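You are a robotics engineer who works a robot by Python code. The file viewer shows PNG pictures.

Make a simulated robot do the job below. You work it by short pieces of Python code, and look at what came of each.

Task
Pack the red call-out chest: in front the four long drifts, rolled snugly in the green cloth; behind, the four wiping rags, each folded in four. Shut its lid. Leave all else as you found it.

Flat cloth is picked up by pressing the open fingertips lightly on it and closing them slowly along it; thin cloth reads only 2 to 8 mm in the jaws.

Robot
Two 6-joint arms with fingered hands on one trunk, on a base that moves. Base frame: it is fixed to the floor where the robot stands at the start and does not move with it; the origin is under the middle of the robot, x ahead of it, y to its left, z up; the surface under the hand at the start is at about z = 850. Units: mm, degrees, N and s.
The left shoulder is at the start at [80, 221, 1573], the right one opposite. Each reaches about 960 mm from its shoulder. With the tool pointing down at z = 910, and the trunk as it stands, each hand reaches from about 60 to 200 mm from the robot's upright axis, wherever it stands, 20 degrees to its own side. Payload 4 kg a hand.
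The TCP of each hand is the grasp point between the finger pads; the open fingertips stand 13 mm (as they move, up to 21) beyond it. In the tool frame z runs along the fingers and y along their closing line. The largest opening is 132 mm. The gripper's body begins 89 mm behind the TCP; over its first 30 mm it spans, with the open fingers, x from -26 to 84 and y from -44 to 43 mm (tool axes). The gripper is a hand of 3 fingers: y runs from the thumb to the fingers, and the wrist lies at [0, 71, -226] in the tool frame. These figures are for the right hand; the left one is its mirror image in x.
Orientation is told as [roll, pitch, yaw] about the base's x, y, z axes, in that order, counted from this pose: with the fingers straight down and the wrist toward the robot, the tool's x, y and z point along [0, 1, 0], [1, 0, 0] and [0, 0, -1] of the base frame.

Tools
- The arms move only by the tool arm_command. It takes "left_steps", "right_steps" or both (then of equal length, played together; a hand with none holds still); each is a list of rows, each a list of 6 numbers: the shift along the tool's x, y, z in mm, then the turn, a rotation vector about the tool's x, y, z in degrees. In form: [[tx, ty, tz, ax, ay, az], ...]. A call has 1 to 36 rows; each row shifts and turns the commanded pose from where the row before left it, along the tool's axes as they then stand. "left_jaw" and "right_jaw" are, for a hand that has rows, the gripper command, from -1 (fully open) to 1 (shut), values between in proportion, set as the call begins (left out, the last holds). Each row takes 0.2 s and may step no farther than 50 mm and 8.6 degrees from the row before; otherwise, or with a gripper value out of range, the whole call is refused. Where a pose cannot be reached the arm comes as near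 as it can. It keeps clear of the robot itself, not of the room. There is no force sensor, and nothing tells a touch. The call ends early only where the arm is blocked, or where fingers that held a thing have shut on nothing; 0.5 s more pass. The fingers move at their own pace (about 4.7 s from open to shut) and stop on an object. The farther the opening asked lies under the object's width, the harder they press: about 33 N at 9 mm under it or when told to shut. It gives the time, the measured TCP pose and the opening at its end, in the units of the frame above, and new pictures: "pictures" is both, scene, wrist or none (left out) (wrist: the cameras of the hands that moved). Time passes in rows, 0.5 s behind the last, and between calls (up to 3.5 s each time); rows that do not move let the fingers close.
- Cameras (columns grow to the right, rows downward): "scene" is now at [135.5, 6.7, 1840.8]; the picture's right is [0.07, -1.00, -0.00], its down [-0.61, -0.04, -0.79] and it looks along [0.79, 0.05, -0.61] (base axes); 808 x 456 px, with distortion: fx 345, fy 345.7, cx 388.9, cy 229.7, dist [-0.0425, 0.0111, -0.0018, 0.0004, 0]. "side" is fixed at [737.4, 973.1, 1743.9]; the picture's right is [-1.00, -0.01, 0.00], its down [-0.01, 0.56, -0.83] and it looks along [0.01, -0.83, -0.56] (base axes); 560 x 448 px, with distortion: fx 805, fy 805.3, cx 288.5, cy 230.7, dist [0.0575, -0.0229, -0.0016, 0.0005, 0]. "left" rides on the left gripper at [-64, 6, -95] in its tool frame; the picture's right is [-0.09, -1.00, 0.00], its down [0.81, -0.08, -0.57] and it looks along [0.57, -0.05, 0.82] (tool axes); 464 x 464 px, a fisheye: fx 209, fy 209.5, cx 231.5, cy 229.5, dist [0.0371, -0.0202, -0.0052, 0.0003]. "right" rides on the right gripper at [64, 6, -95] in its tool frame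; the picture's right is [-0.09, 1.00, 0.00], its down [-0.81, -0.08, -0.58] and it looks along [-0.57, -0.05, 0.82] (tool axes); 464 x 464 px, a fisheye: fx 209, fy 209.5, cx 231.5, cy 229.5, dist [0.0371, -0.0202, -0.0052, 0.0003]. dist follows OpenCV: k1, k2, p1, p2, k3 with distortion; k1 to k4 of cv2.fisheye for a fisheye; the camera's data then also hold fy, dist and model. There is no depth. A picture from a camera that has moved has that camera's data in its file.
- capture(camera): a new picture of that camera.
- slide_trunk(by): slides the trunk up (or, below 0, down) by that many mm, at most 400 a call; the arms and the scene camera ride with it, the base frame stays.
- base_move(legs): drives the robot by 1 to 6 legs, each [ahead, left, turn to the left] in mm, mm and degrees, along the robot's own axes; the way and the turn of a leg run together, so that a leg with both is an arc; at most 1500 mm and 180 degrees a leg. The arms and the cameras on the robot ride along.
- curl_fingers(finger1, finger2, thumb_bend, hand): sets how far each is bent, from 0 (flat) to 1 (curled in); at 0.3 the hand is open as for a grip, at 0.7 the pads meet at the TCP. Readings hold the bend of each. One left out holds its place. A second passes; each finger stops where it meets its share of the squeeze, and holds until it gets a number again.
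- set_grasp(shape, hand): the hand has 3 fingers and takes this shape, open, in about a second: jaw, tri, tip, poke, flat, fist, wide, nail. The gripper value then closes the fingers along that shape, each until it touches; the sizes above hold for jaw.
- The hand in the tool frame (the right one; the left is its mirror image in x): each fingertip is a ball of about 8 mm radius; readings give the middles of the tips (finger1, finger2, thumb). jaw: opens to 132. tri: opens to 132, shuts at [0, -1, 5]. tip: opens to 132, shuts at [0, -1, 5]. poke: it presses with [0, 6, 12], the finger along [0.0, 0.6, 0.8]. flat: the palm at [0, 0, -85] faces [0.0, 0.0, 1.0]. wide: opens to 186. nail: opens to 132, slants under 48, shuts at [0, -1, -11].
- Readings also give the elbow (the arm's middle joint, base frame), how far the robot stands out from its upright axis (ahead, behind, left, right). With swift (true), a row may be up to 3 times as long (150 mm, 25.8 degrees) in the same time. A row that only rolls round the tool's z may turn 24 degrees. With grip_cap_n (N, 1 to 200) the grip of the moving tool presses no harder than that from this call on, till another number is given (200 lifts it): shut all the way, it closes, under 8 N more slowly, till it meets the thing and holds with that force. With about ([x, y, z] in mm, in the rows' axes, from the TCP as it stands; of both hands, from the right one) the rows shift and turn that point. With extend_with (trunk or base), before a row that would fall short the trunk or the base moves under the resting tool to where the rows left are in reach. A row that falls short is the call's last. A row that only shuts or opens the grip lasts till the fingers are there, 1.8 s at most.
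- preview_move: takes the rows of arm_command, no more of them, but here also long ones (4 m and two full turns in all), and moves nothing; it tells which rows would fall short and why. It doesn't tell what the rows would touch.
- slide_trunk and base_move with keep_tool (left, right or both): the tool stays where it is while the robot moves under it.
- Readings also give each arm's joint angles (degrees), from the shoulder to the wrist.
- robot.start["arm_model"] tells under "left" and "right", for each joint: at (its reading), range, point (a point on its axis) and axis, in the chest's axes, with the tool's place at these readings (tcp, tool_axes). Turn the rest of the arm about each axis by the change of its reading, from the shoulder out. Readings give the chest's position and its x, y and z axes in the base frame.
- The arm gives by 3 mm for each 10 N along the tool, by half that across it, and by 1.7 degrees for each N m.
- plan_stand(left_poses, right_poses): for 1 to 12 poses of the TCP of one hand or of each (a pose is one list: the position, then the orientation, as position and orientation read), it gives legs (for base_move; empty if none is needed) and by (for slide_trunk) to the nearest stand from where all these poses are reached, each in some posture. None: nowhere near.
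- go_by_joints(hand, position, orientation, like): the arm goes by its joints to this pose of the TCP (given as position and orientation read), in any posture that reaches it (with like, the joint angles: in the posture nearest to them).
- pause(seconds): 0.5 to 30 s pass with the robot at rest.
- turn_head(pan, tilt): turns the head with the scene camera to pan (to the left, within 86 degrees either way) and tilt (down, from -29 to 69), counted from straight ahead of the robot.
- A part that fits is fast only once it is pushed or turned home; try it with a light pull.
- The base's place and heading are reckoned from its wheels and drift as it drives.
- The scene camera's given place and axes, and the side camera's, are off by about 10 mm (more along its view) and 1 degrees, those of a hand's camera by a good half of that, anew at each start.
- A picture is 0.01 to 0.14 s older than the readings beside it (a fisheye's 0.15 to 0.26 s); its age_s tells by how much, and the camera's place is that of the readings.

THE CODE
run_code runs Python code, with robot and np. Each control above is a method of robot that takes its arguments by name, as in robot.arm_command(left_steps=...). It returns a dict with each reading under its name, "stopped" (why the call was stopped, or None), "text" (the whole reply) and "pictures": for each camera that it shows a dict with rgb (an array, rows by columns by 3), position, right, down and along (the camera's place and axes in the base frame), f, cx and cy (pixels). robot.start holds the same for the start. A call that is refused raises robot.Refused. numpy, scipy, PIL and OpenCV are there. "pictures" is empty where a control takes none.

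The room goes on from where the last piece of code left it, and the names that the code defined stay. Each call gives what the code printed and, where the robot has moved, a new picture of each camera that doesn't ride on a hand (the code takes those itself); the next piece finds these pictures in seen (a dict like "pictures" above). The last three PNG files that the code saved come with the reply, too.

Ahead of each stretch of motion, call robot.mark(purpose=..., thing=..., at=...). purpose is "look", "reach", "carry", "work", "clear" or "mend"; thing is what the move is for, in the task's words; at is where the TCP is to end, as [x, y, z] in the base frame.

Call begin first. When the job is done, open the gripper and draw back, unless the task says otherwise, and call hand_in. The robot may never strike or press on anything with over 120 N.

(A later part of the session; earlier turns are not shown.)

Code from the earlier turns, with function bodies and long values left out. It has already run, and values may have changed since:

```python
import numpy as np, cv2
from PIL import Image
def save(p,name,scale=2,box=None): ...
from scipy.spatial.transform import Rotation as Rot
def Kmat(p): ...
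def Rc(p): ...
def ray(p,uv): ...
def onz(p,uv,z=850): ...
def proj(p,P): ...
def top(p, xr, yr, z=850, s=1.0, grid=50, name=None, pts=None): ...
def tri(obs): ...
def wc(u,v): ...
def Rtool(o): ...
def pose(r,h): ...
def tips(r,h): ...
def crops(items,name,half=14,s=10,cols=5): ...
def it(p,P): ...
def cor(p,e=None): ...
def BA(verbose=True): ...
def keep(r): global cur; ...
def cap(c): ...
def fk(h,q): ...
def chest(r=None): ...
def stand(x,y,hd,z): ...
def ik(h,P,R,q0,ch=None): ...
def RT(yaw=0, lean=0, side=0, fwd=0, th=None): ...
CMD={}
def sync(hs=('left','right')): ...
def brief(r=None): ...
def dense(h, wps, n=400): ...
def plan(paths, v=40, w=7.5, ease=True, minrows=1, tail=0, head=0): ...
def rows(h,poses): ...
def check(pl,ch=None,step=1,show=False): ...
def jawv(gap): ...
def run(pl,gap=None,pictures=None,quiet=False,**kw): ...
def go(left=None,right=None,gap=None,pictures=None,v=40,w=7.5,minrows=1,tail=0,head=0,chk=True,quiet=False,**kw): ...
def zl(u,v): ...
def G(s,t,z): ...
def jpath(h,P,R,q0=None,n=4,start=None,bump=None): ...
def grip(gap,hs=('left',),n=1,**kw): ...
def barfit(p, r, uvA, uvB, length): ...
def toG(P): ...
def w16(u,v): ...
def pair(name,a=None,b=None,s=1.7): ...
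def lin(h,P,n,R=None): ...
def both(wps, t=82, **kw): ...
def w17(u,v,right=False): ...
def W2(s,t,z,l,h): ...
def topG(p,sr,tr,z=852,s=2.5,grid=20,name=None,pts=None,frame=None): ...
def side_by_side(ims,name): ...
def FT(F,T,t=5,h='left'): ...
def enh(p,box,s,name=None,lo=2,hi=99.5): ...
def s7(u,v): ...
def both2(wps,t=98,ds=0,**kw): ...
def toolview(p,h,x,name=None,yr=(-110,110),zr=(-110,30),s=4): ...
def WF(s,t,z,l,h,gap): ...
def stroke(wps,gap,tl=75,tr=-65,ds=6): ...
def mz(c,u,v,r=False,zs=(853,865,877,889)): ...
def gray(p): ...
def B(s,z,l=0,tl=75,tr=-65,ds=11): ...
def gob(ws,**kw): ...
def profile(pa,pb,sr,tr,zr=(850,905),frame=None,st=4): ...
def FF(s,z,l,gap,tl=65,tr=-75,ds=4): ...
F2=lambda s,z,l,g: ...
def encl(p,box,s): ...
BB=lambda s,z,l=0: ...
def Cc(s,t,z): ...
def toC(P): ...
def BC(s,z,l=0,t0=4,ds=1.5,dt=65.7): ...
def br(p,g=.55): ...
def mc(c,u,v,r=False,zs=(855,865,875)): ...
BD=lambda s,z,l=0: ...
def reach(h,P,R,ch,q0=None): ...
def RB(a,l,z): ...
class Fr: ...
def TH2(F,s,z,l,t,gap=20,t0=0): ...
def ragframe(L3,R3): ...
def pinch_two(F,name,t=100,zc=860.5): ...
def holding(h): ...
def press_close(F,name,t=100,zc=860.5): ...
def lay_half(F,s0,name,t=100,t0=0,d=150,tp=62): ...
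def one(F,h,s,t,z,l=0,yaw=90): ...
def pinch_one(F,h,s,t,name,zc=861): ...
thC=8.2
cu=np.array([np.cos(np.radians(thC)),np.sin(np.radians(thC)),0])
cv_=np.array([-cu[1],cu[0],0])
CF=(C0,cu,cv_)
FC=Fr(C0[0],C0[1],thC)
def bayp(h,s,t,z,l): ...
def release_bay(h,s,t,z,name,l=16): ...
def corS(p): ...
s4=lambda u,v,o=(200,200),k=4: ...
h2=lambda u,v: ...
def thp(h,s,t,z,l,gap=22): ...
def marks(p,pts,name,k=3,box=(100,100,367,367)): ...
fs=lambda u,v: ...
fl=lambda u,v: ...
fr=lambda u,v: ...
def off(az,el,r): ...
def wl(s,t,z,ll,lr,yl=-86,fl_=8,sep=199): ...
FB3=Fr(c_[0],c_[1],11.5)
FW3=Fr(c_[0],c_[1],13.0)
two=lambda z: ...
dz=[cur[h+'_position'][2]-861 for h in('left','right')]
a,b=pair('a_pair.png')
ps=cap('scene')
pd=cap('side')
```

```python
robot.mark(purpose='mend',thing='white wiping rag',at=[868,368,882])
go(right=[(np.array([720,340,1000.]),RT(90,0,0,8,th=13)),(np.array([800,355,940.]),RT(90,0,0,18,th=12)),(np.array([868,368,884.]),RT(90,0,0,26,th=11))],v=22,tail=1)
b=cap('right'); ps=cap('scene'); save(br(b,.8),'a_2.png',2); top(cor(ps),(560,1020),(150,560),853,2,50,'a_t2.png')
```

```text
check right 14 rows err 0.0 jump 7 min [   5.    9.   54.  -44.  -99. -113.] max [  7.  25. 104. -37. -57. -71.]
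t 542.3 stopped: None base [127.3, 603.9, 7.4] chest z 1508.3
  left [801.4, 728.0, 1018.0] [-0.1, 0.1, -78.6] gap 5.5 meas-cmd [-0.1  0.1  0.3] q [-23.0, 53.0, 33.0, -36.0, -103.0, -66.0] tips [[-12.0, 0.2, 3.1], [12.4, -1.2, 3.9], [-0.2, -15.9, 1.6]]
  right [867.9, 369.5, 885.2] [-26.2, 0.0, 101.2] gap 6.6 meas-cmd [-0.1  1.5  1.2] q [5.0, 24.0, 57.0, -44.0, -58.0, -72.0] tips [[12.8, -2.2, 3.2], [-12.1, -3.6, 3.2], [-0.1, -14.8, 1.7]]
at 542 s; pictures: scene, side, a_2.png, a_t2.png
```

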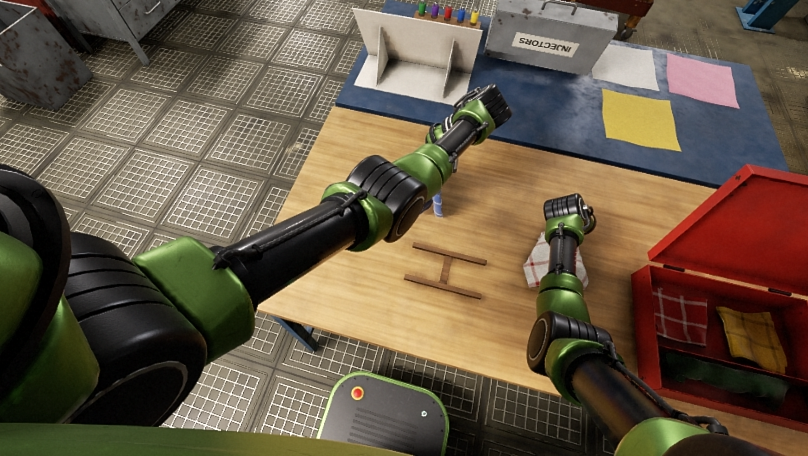

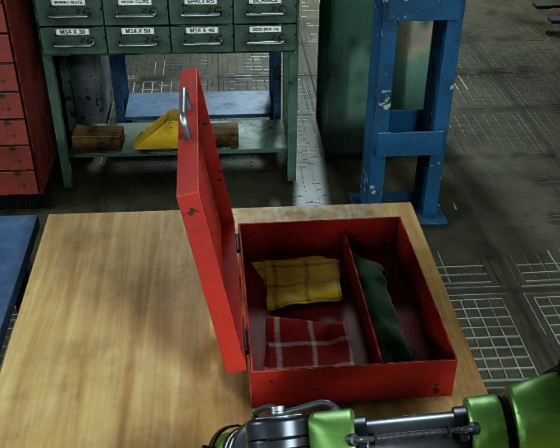

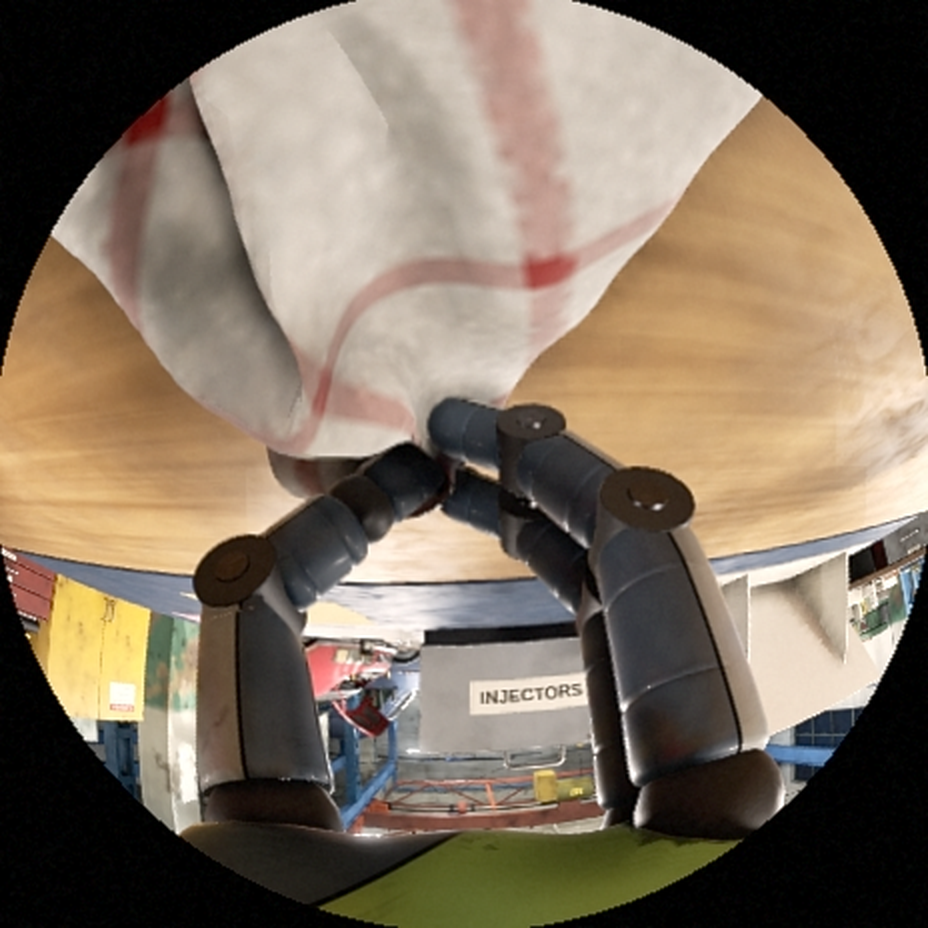

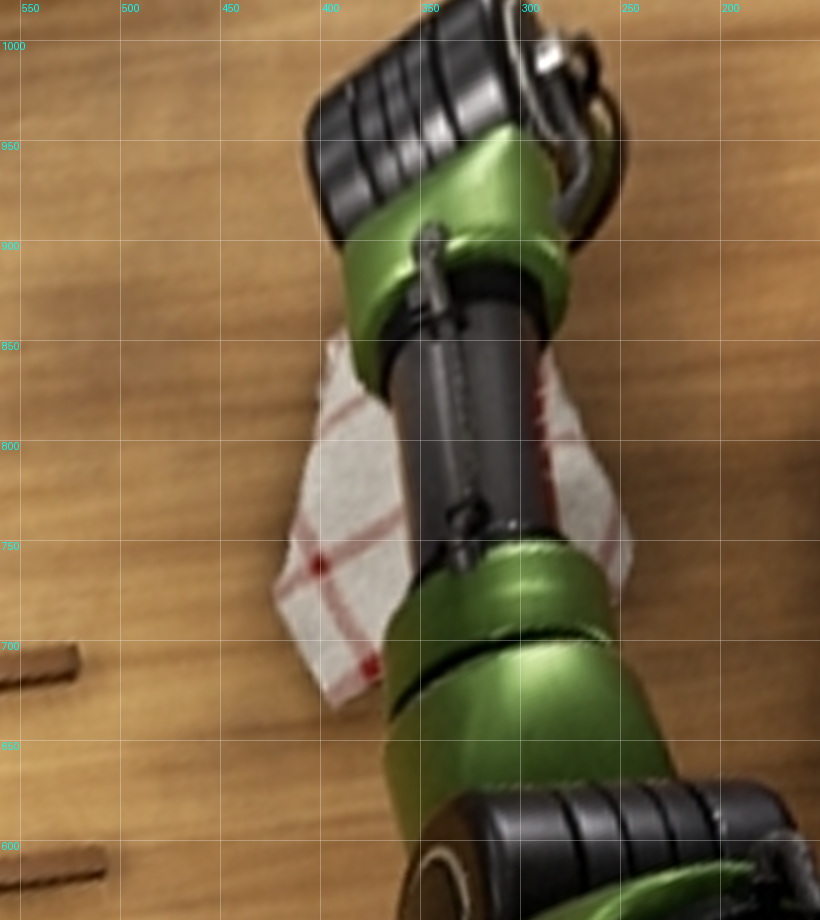

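```python
robot.mark(purpose='clear',thing='white wiping rag',at=RB(490,-300,1030).round().tolist())
P0,R0_=CMD['right']
run({'right':[(P0+[0,0,dz],R0_) for dz in(0,0,1,4,12)]},gap=30,quiet=True)
robot.mark(purpose='carry',thing='blue wiping rag',at=RB(520,280,1080).round().tolist())
go(left=[(RB(670,90,1050),RT(-96,0,th=9)),(RB(600,200,1075),RT(-100,0,th=8)),(RB(520,285,1080),RT(-96,0,th=7.4))],
   right=[(np.array([840,360,950.]),RT(100,0,0,20,th=10)),(RB(590,-320,1010),RT(118,0,0,8,th=8)),(RB(480,-330,1030),RT(130,0,0,0,th=7.4))],v=35,w=6,tail=1)
ps=cap('scene'); top(cor(ps),(560,1020),(150,560),853,2,50,'a_t2.png'); a,b=pair('a_pair.png')
```

```text
check left 11 rows err 0.0 jump 15 min [ -22.   14.   39.  -43. -111. -116.] max [  -1.   50.  109.  -37. -104.  -71.]
 check right 11 rows err 0.0 jump 11 min [   5.    0.   63.  -42.  -85. -144.] max [  9.  23. 117. -25. -61. -80.]
t 548.2 stopped: None base [127.3, 603.9, 7.4] chest z 1508.3
  left [604.7, 952.9, 1079.5] [0.2, 0.0, -88.5] gap 5.3 meas-cmd [-1.6 -0.6 -0.5] q [-1.0, 13.0, 110.0, -44.0, -112.0, -116.0] tips [[-12.0, 0.2, 3.1], [12.4, -1.2, 3.9], [-0.2, -15.9, 1.6]]
  right [645.6, 338.5, 1031.1] [-0.2, 0.2, 137.6] gap 30.2 meas-cmd [-0.2  0.   1.1] q [9.0, -0.0, 118.0, -25.0, -85.0, -144.0] tips [[11.8, 22.8, 4.4], [-11.3, 22.6, 5.0], [0.5, -23.9, 3.6]]
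at 549 s; pictures: scene, side, a_t2.png, a_pair.png
```

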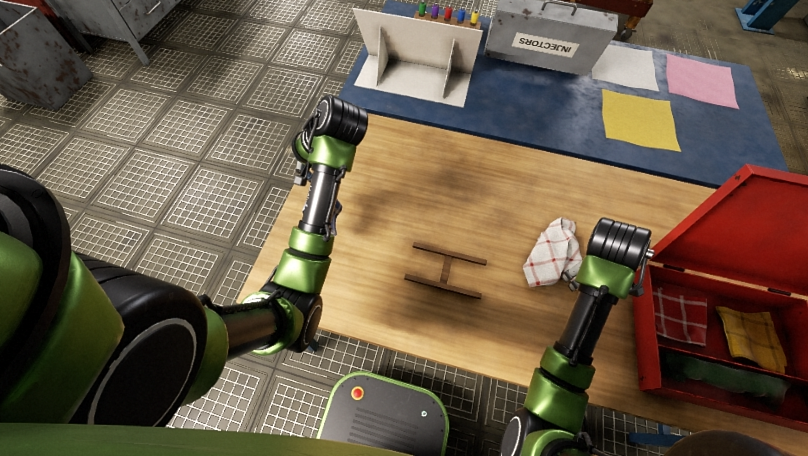

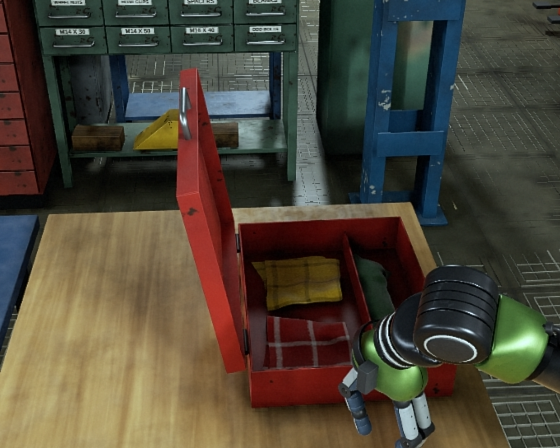

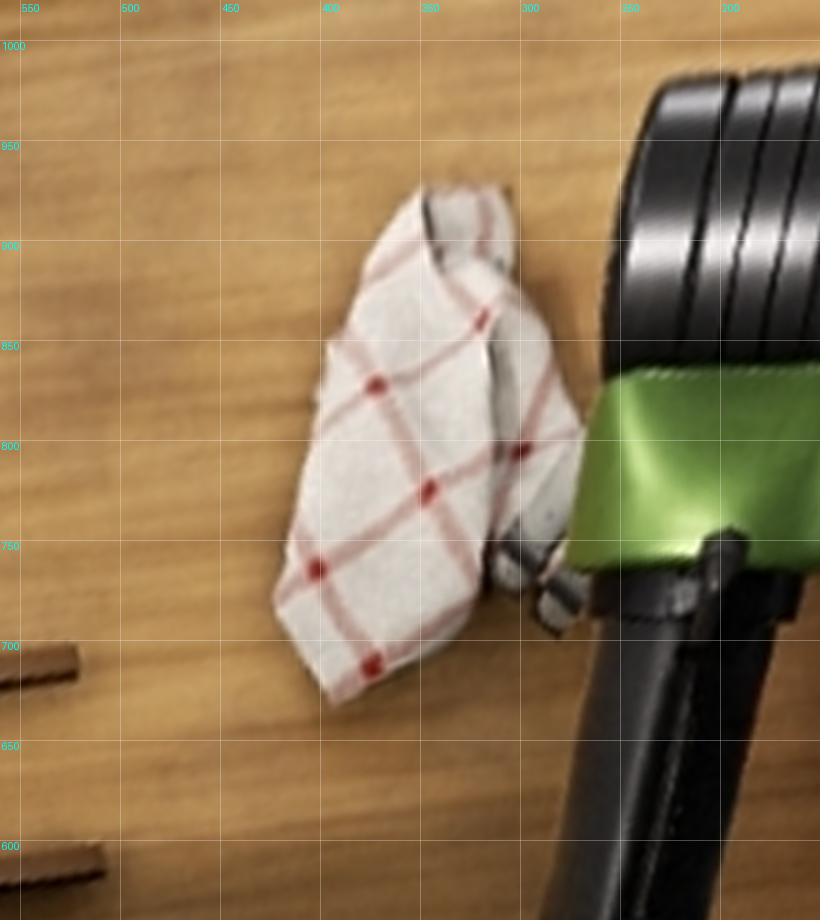

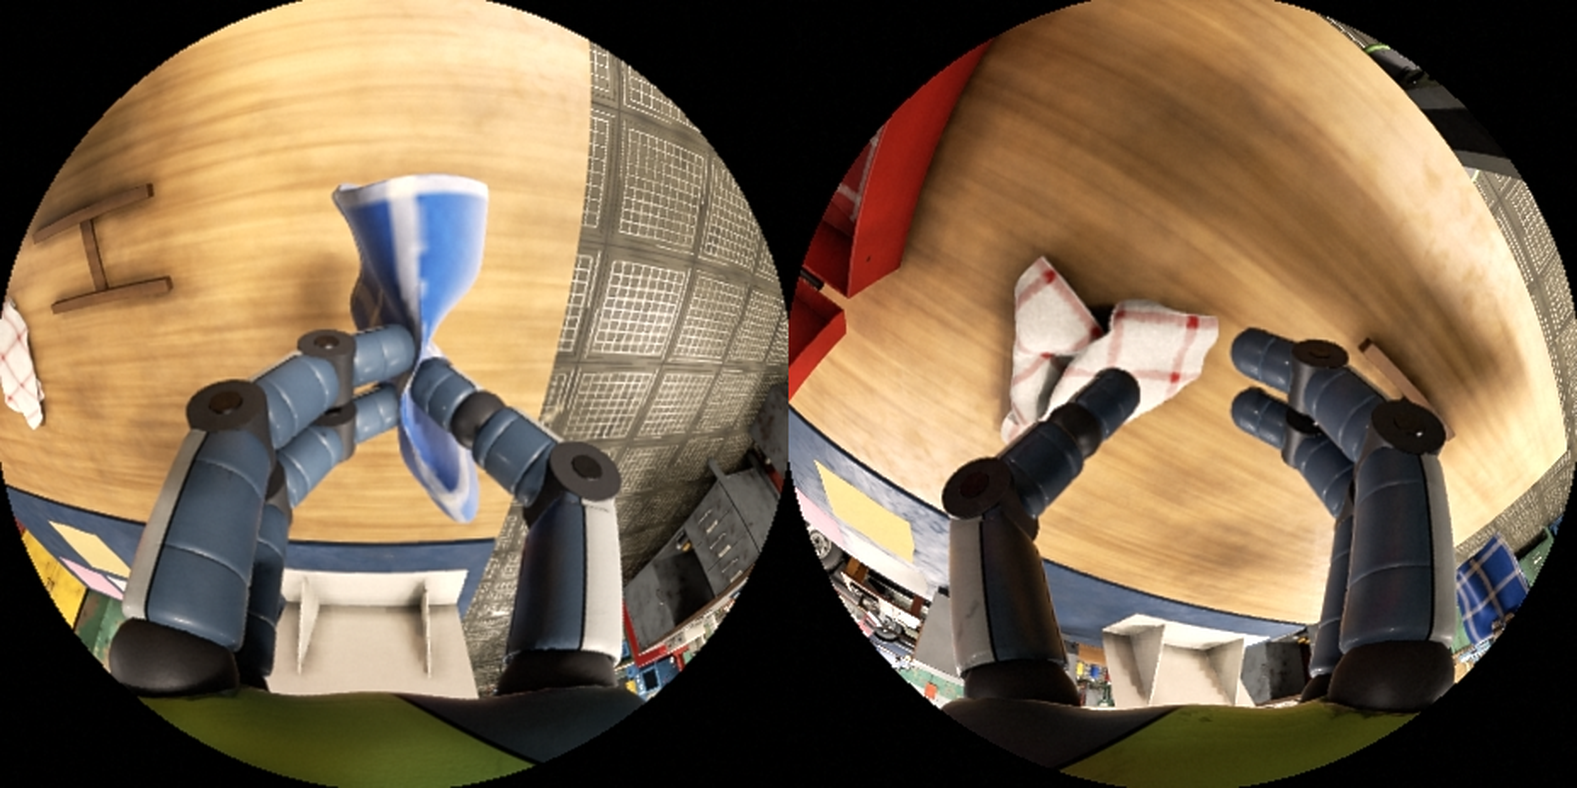

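```python
robot.mark(purpose='carry',thing='blue wiping rag',at=FC(204,28,888).round().tolist())
x,y,hd=cur['robot x, y, heading']; T=Cc(-327,-4,0); d=Rot.from_euler('z',-hd,degrees=True).apply(T-[x,y,0]); print(T,d)
keep(robot.base_move(legs=[[float(d[0]),float(d[1]),0.4]])); sync(); brief(); print(holding('left'))
ps=cap('scene'); a,b=pair('a_pair.png'); pd=cap('side'); save(pd,'a_side.png',4,box=(200,200,480,448))
I1=topG(ps,(-40,350),(-240,240),z=925,s=1.6,grid=50,frame=CF); I2=topG(a,(-40,350),(-240,240),z=925,s=1.6,grid=50,frame=CF)
Image.fromarray(np.hstack([np.array(I1),np.array(I2)])).save('a_t2.png')
```

```text
[ 214.45145321 -169.27375023    0.        ] [ -13.15579151 -777.95883502    0.        ]
t 553.4 stopped: None base [215.4, -169.4, 8.1] chest z 1508.3
  left [691.3, 178.3, 1079.9] [0.2, 0.1, -88.1] gap 5.3 meas-cmd [0. 0. 0.] q [-1.0, 13.0, 110.0, -44.0, -112.0, -116.0] tips [[-12.0, 0.2, 3.1], [12.4, -1.2, 3.9], [-0.2, -15.9, 1.6]]
  right [736.0, -435.6, 1030.0] [-0.3, 0.2, 137.9] gap 30.2 meas-cmd [0. 0. 0.] q [9.0, -0.0, 118.0, -25.0, -85.0, -144.0] tips [[11.8, 22.8, 4.4], [-11.3, 22.6, 5.0], [0.5, -23.9, 3.6]]
15.4
at 555 s; pictures: scene, side, a_pair.png, a_side.png, a_t2.png
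```

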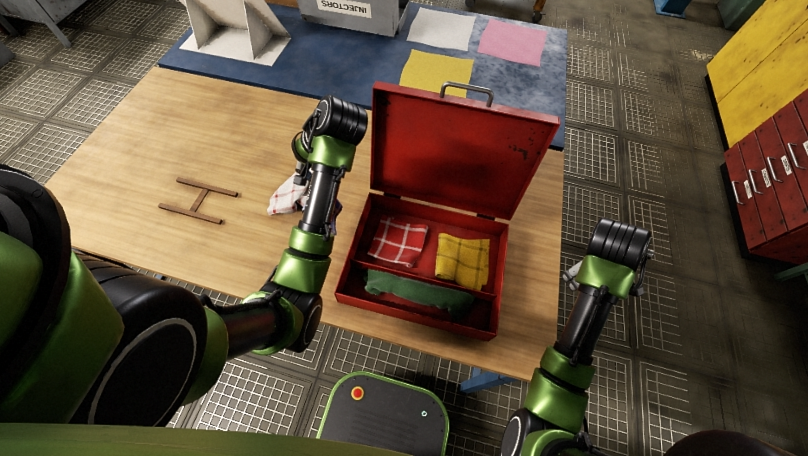

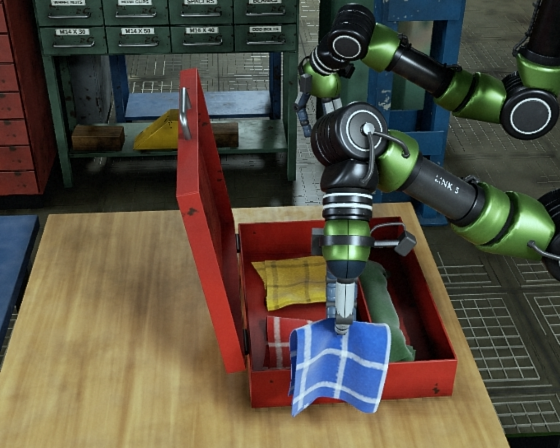

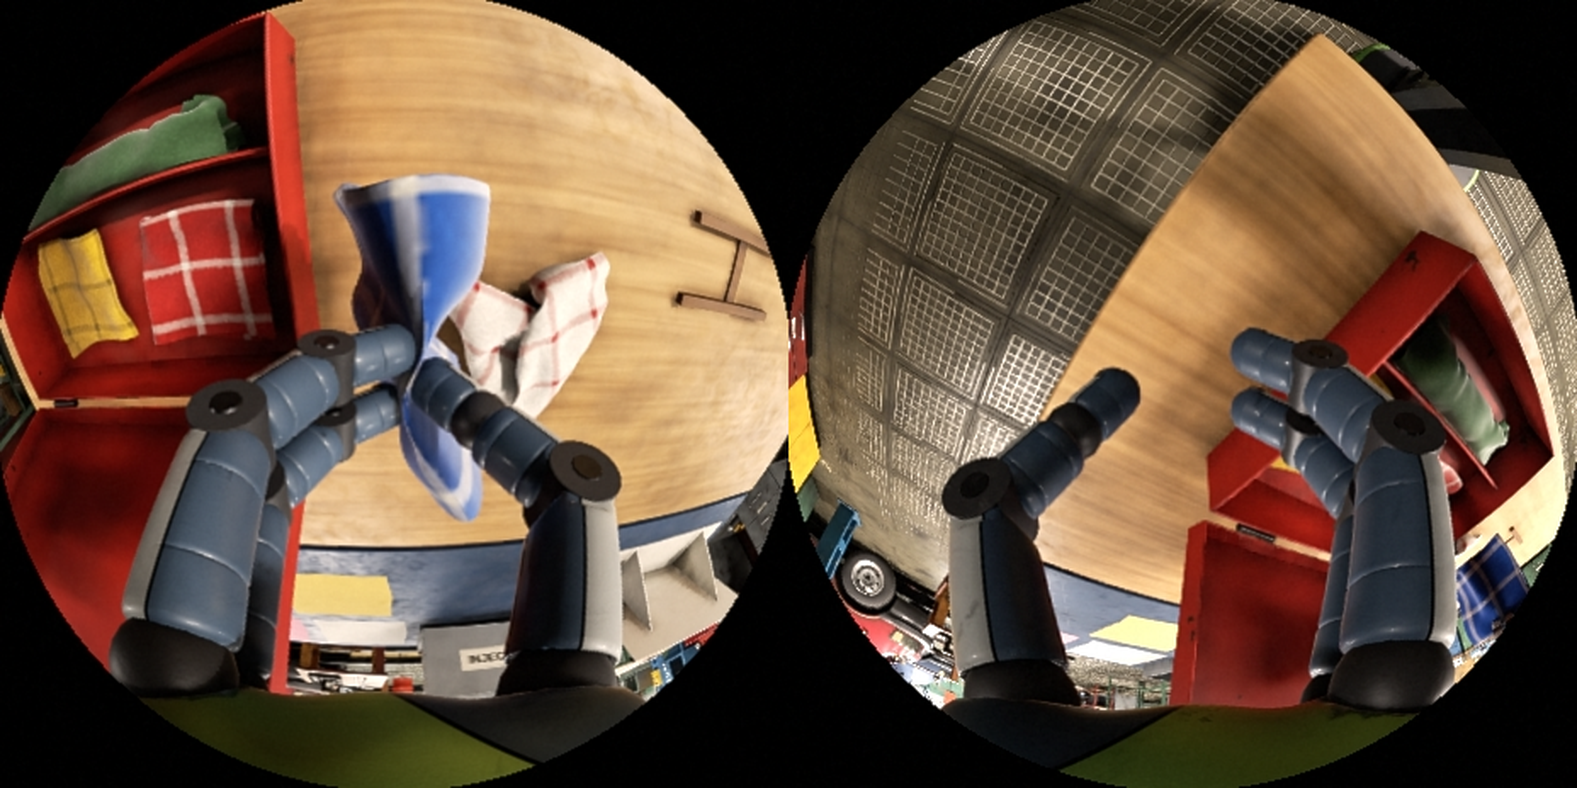

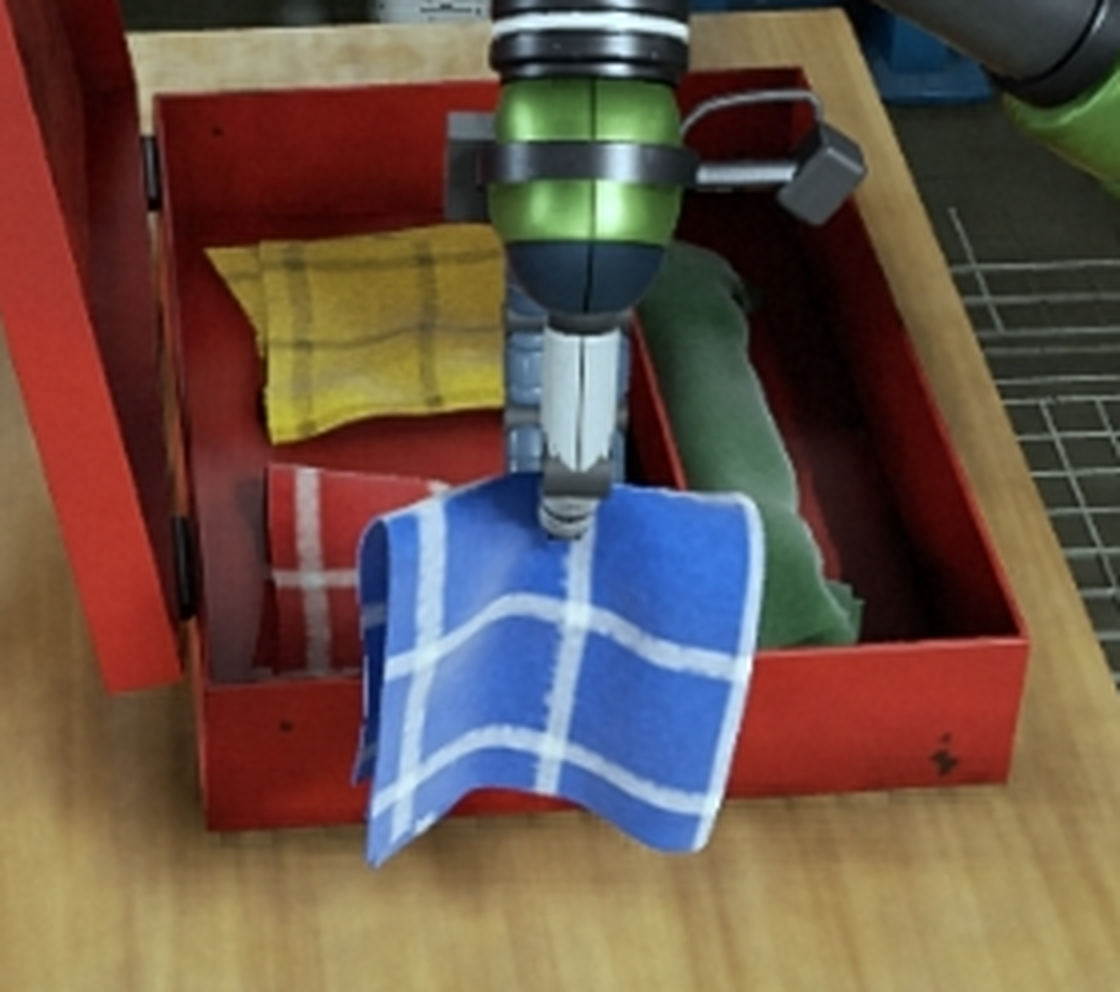

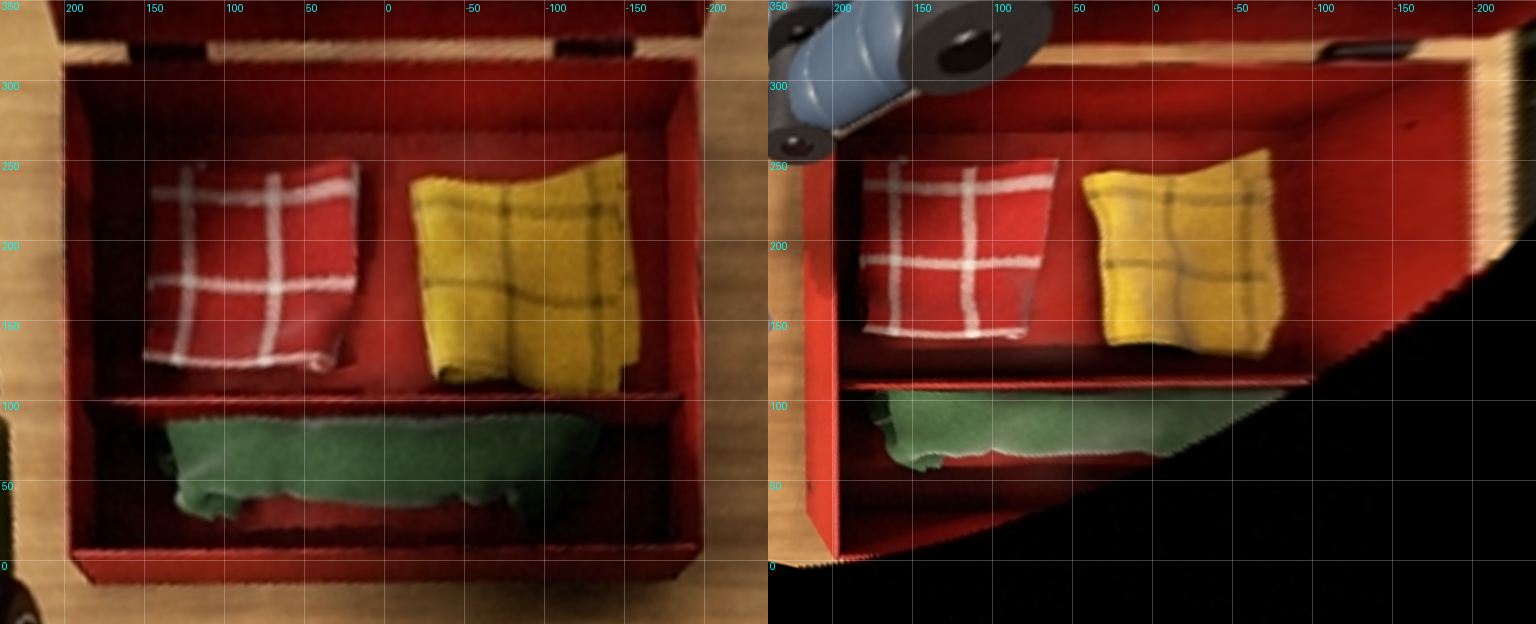

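```python
C0=Cc(2,1,0); CF=(C0,cu,cv_); FC=Fr(C0[0],C0[1],thC)
go(left=[bayp('left',198,258,1036,0),bayp('left',202,205,1003,3),bayp('left',203,152,988,7),bayp('left',203,112,957,11),bayp('left',204,86,924,14),bayp('left',204,62,903,16),bayp('left',204,35,890,16)],v=18,w=6,tail=1)
a=cap('left'); save(a,'a_l.png',2); pd=cap('side'); save(pd,'a_side.png',4,box=(200,200,480,430))
```

```text
check left 20 rows err 0.0 jump 6 min [ -34.   13.   45.  -50. -114. -113.] max [  -1.   31.  107.  -43. -108.  -58.]
t 559.7 stopped: None base [214.1, -168.5, 8.1] chest z 1508.3
  left [735.5, -51.6, 889.8] [-0.1, 16.2, -81.8] gap 5.2 meas-cmd [-0.8  2.1 -0.2] q [-34.0, 30.0, 47.0, -47.0, -109.0, -58.0] tips [[-12.0, 0.2, 3.1], [11.9, 0.1, 3.4], [-0.2, -15.9, 1.6]]
  right [735.7, -434.2, 1030.2] [-0.3, 0.2, 137.9] gap 30.2 meas-cmd [-0.3  1.4  0.2] q [9.0, -1.0, 118.0, -25.0, -85.0, -144.0] tips [[11.8, 22.8, 4.4], [-11.3, 22.6, 5.0], [0.5, -23.9, 3.6]]
at 560 s; pictures: scene, side, a_l.png, a_side.png
```

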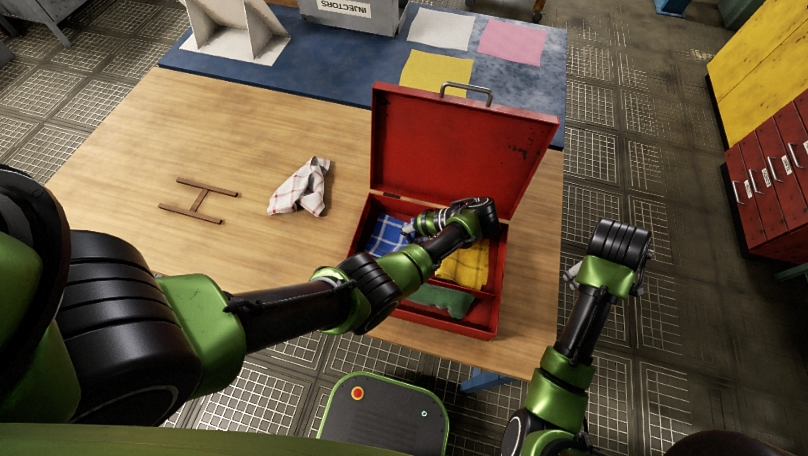

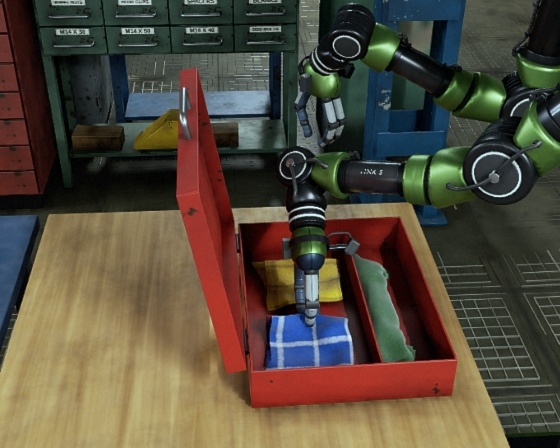

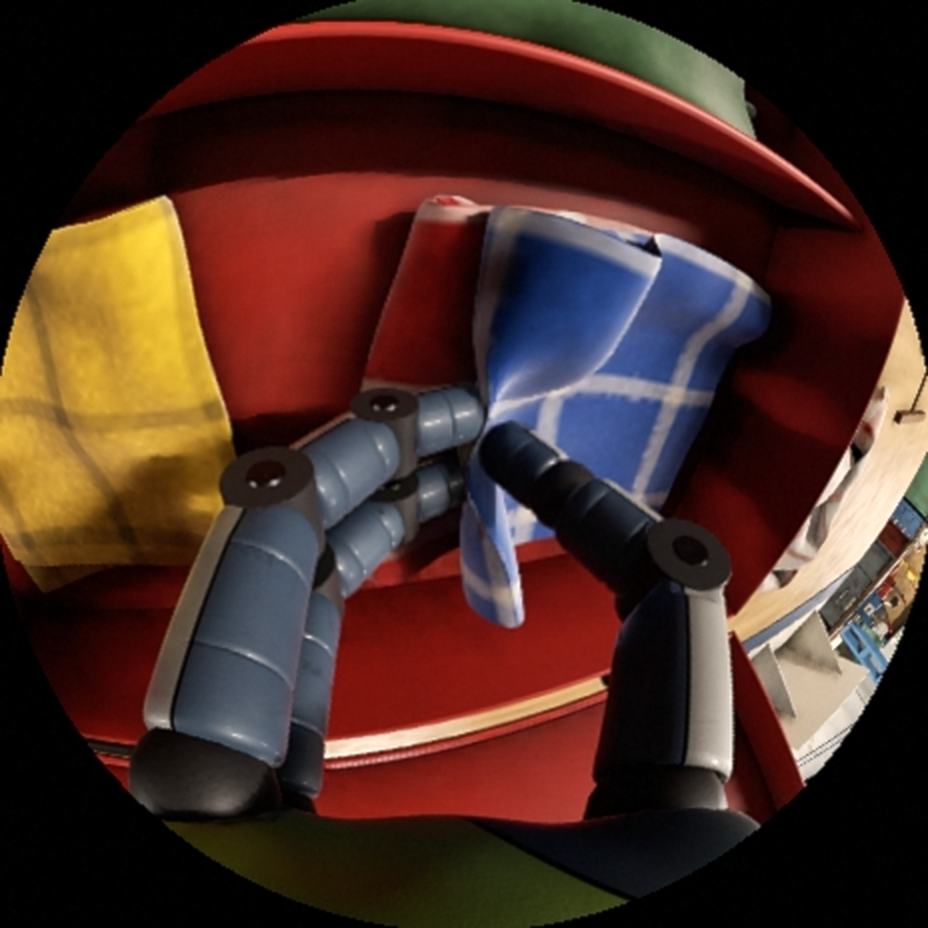

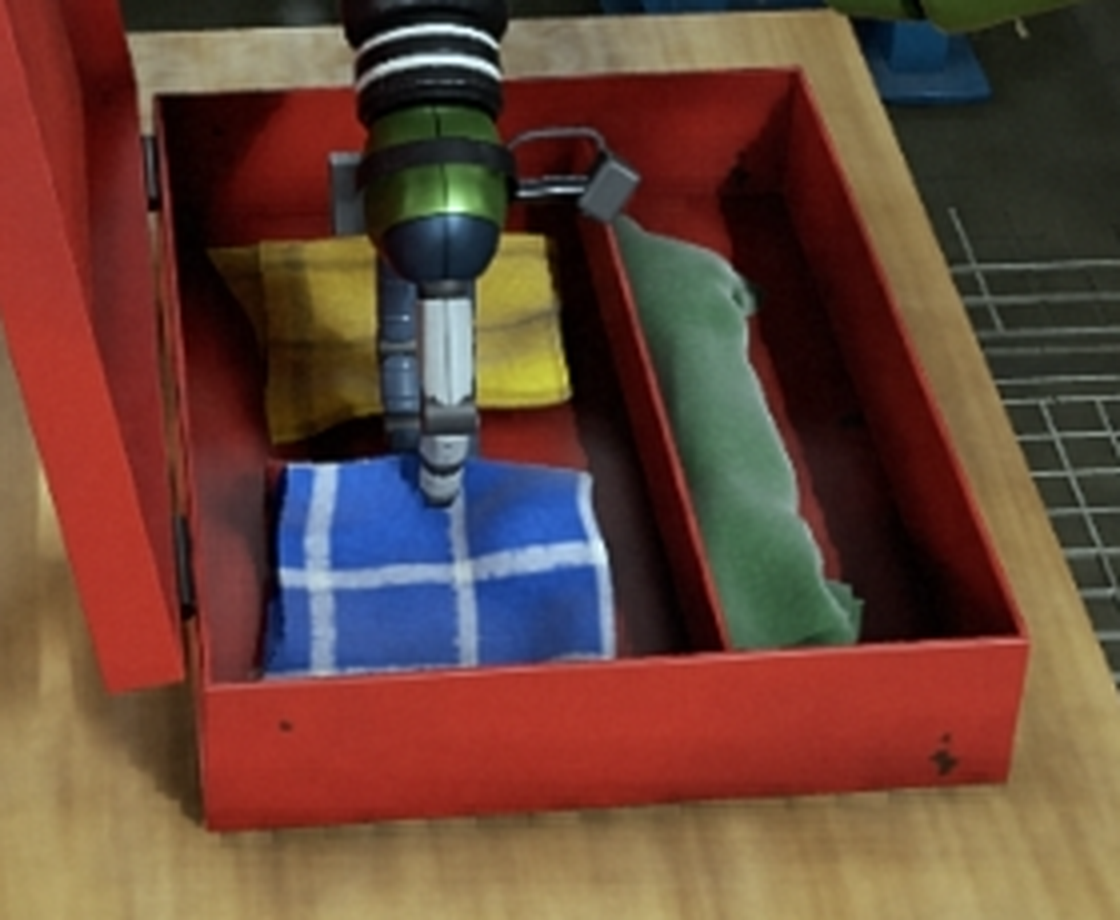

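```python
release_bay('left',204,35,890,'blue wiping rag')
a=cap('left'); save(a,'a_l.png',2); pd=cap('side'); save(pd,'a_side.png',4,box=(200,200,480,430))
```

```text
at 561 s; pictures: scene, side, a_l.png, a_side.png
```

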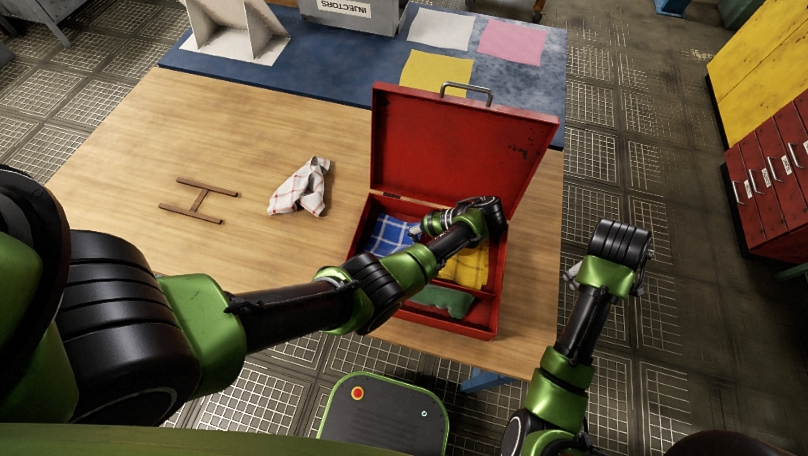

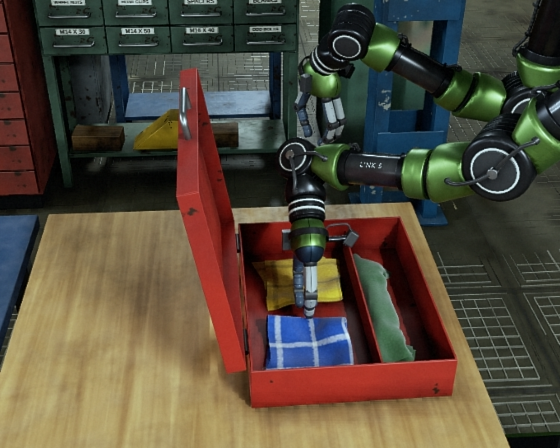

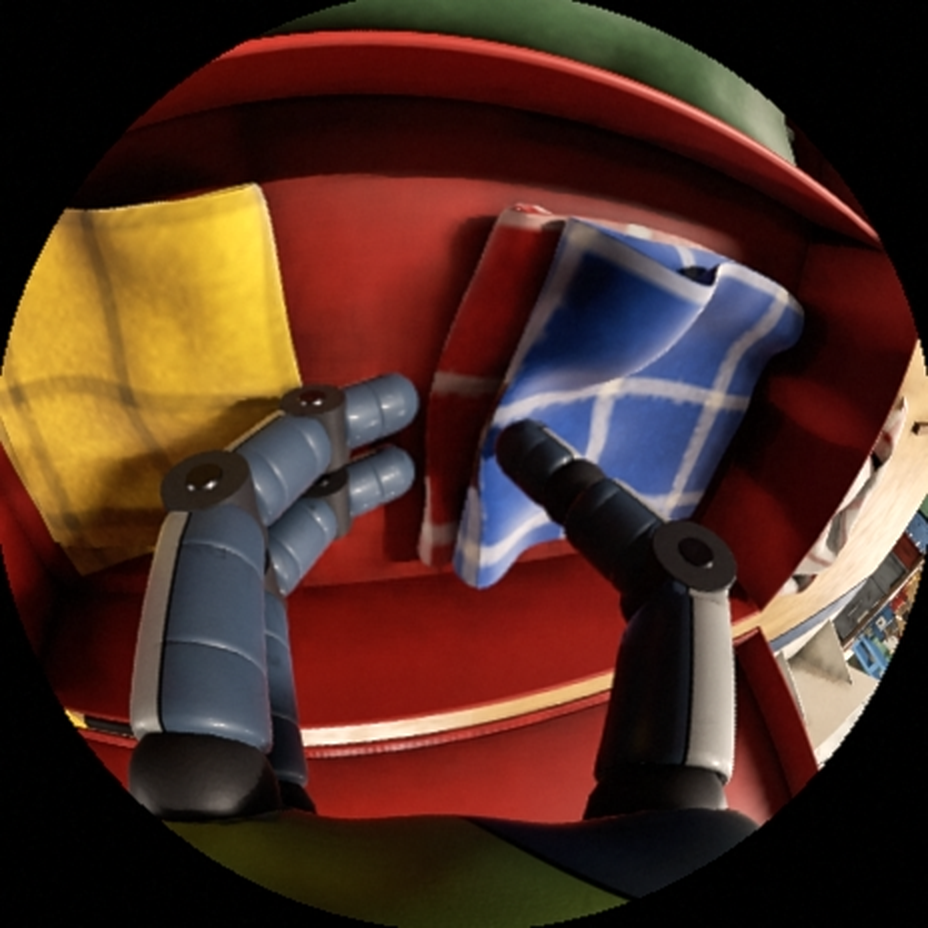

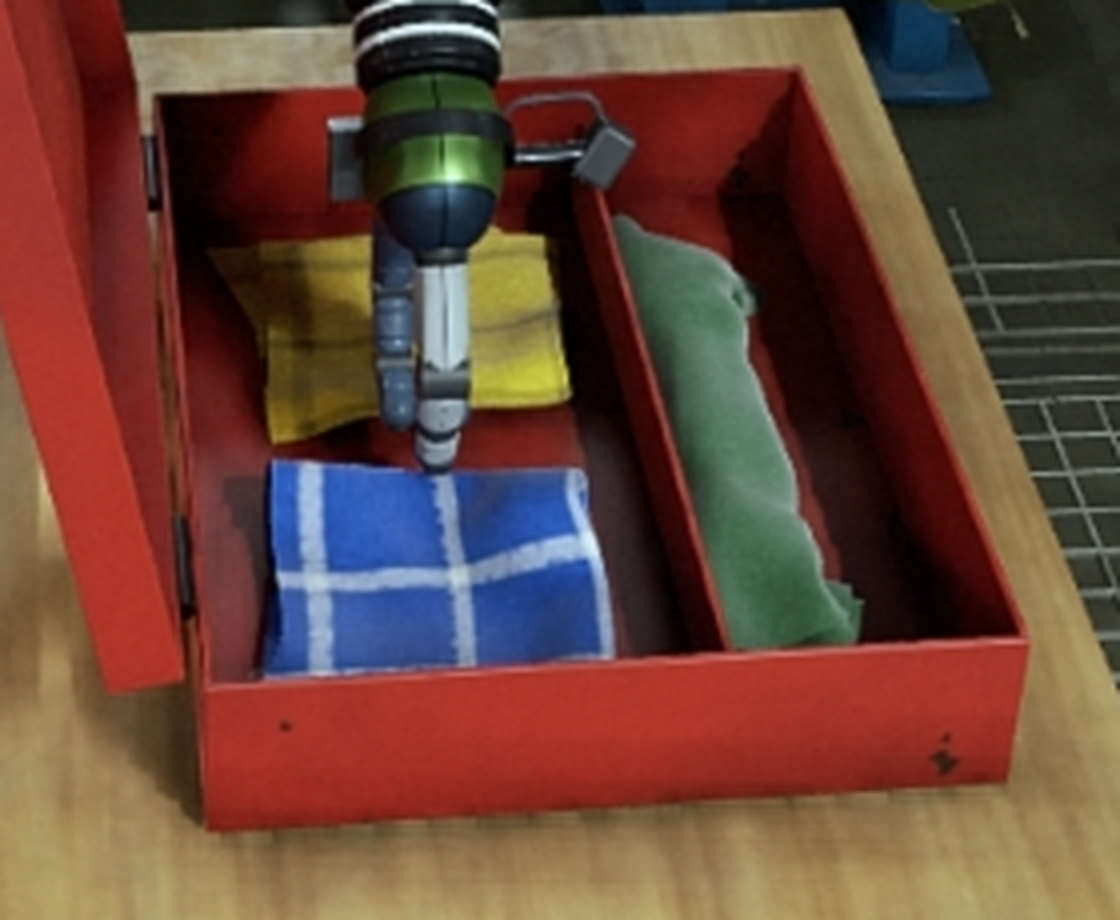

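```python
robot.mark(purpose='work',thing='blue wiping rag',at=thp('left',160,60,874,-6)[0].round().tolist())
go(left=[thp('left',192,50,916,6),thp('left',164,76,914,-2),thp('left',160,68,890,-5),thp('left',160,60,874,-6)],v=13,w=6,tail=1)
a=cap('left'); save(a,'a_l.png',2)
robot.mark(purpose='clear',thing='blue wiping rag',at=FC(165,130,1000).round().tolist())
go(left=[thp('left',161,60,920,-4),(FC(168,70,970),RT(-108,0,th=thC)),(FC(170,90,1000),RT(-135,0,th=thC)),(FC(175,100,1005),RT(-165,0,th=thC))],
   right=[(RB(485,-300,1028),RT(138,0,th=thC)),(RB(495,-235,1020),RT(150,0,th=thC)),(RB(500,-170,1010),RT(162,0,th=thC)),(RB(505,-120,1005),RT(172,0,th=thC))],gap=37,v=30,w=7.5,tail=1)
a,b=pair('a_pair.png'); 
I1=topG(a,(90,320),(0,210),z=872,s=3,grid=20,frame=CF); I2=topG(b,(90,320),(-210,0),z=862,s=3,grid=20,frame=CF)
Image.fromarray(np.hstack([np.array(I1),np.array(I2)])).save('a_t2.png')
```

```text
check left 11 rows err 0.0 jump 9 min [ -34.   13.   51.  -43. -112.  -70.] max [ -27.   30.   81.  -31. -105.  -60.]
t 564.6 stopped: None base [214.1, -168.5, 8.1] chest z 1508.3
  left [691.3, -52.3, 879.9] [0.2, -5.9, -81.8] gap 22.0 meas-cmd [-0.7  2.2 -0.2] q [-28.0, 12.0, 78.0, -31.0, -105.0, -66.0] tips [[-12.0, 18.7, 6.2], [11.8, 18.8, 4.8], [1.1, -19.8, 4.5]]
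  right [735.5, -433.7, 1030.4] [-0.3, 0.2, 137.9] gap 30.2 meas-cmd [-0.5  1.9  0.4] q [9.0, -0.0, 118.0, -25.0, -85.0, -144.0] tips [[11.8, 22.8, 4.4], [-11.3, 22.6, 5.0], [0.5, -23.9, 3.6]]
 check left 14 rows err 0.0 jump 9 min [ -29.    2.   79.  -42. -112. -147.] max [-20.  14. 110. -22. -79. -67.]
 check right 14 rows err 0.0 jump 3 min [ -18.   -1.  111.  -24.  -84. -156.] max [   8.    1.  117.  -17.  -76. -145.]
t 568.6 stopped: None base [214.1, -168.5, 8.1] chest z 1508.3
  left [697.4, 7.9, 1004.7] [0.3, 0.0, -156.8] gap 37.2 meas-cmd [-0.9  1.4 -0.3] q [-20.0, 1.0, 112.0, -22.0, -79.0, -147.0] tips [[-12.9, 27.1, 6.7], [12.3, 25.5, 5.0], [0.4, -26.2, 4.6]]
  right [730.4, -214.3, 1005.4] [0.3, 0.0, 179.9] gap 37.1 meas-cmd [-0.6  1.8  0.4] q [-18.0, 1.0, 112.0, -17.0, -77.0, -155.0] tips [[11.6, 25.7, 5.1], [-11.8, 26.8, 4.9], [0.1, -28.2, 4.0]]
at 569 s; pictures: scene, side, a_l.png, a_pair.png, a_t2.png
```

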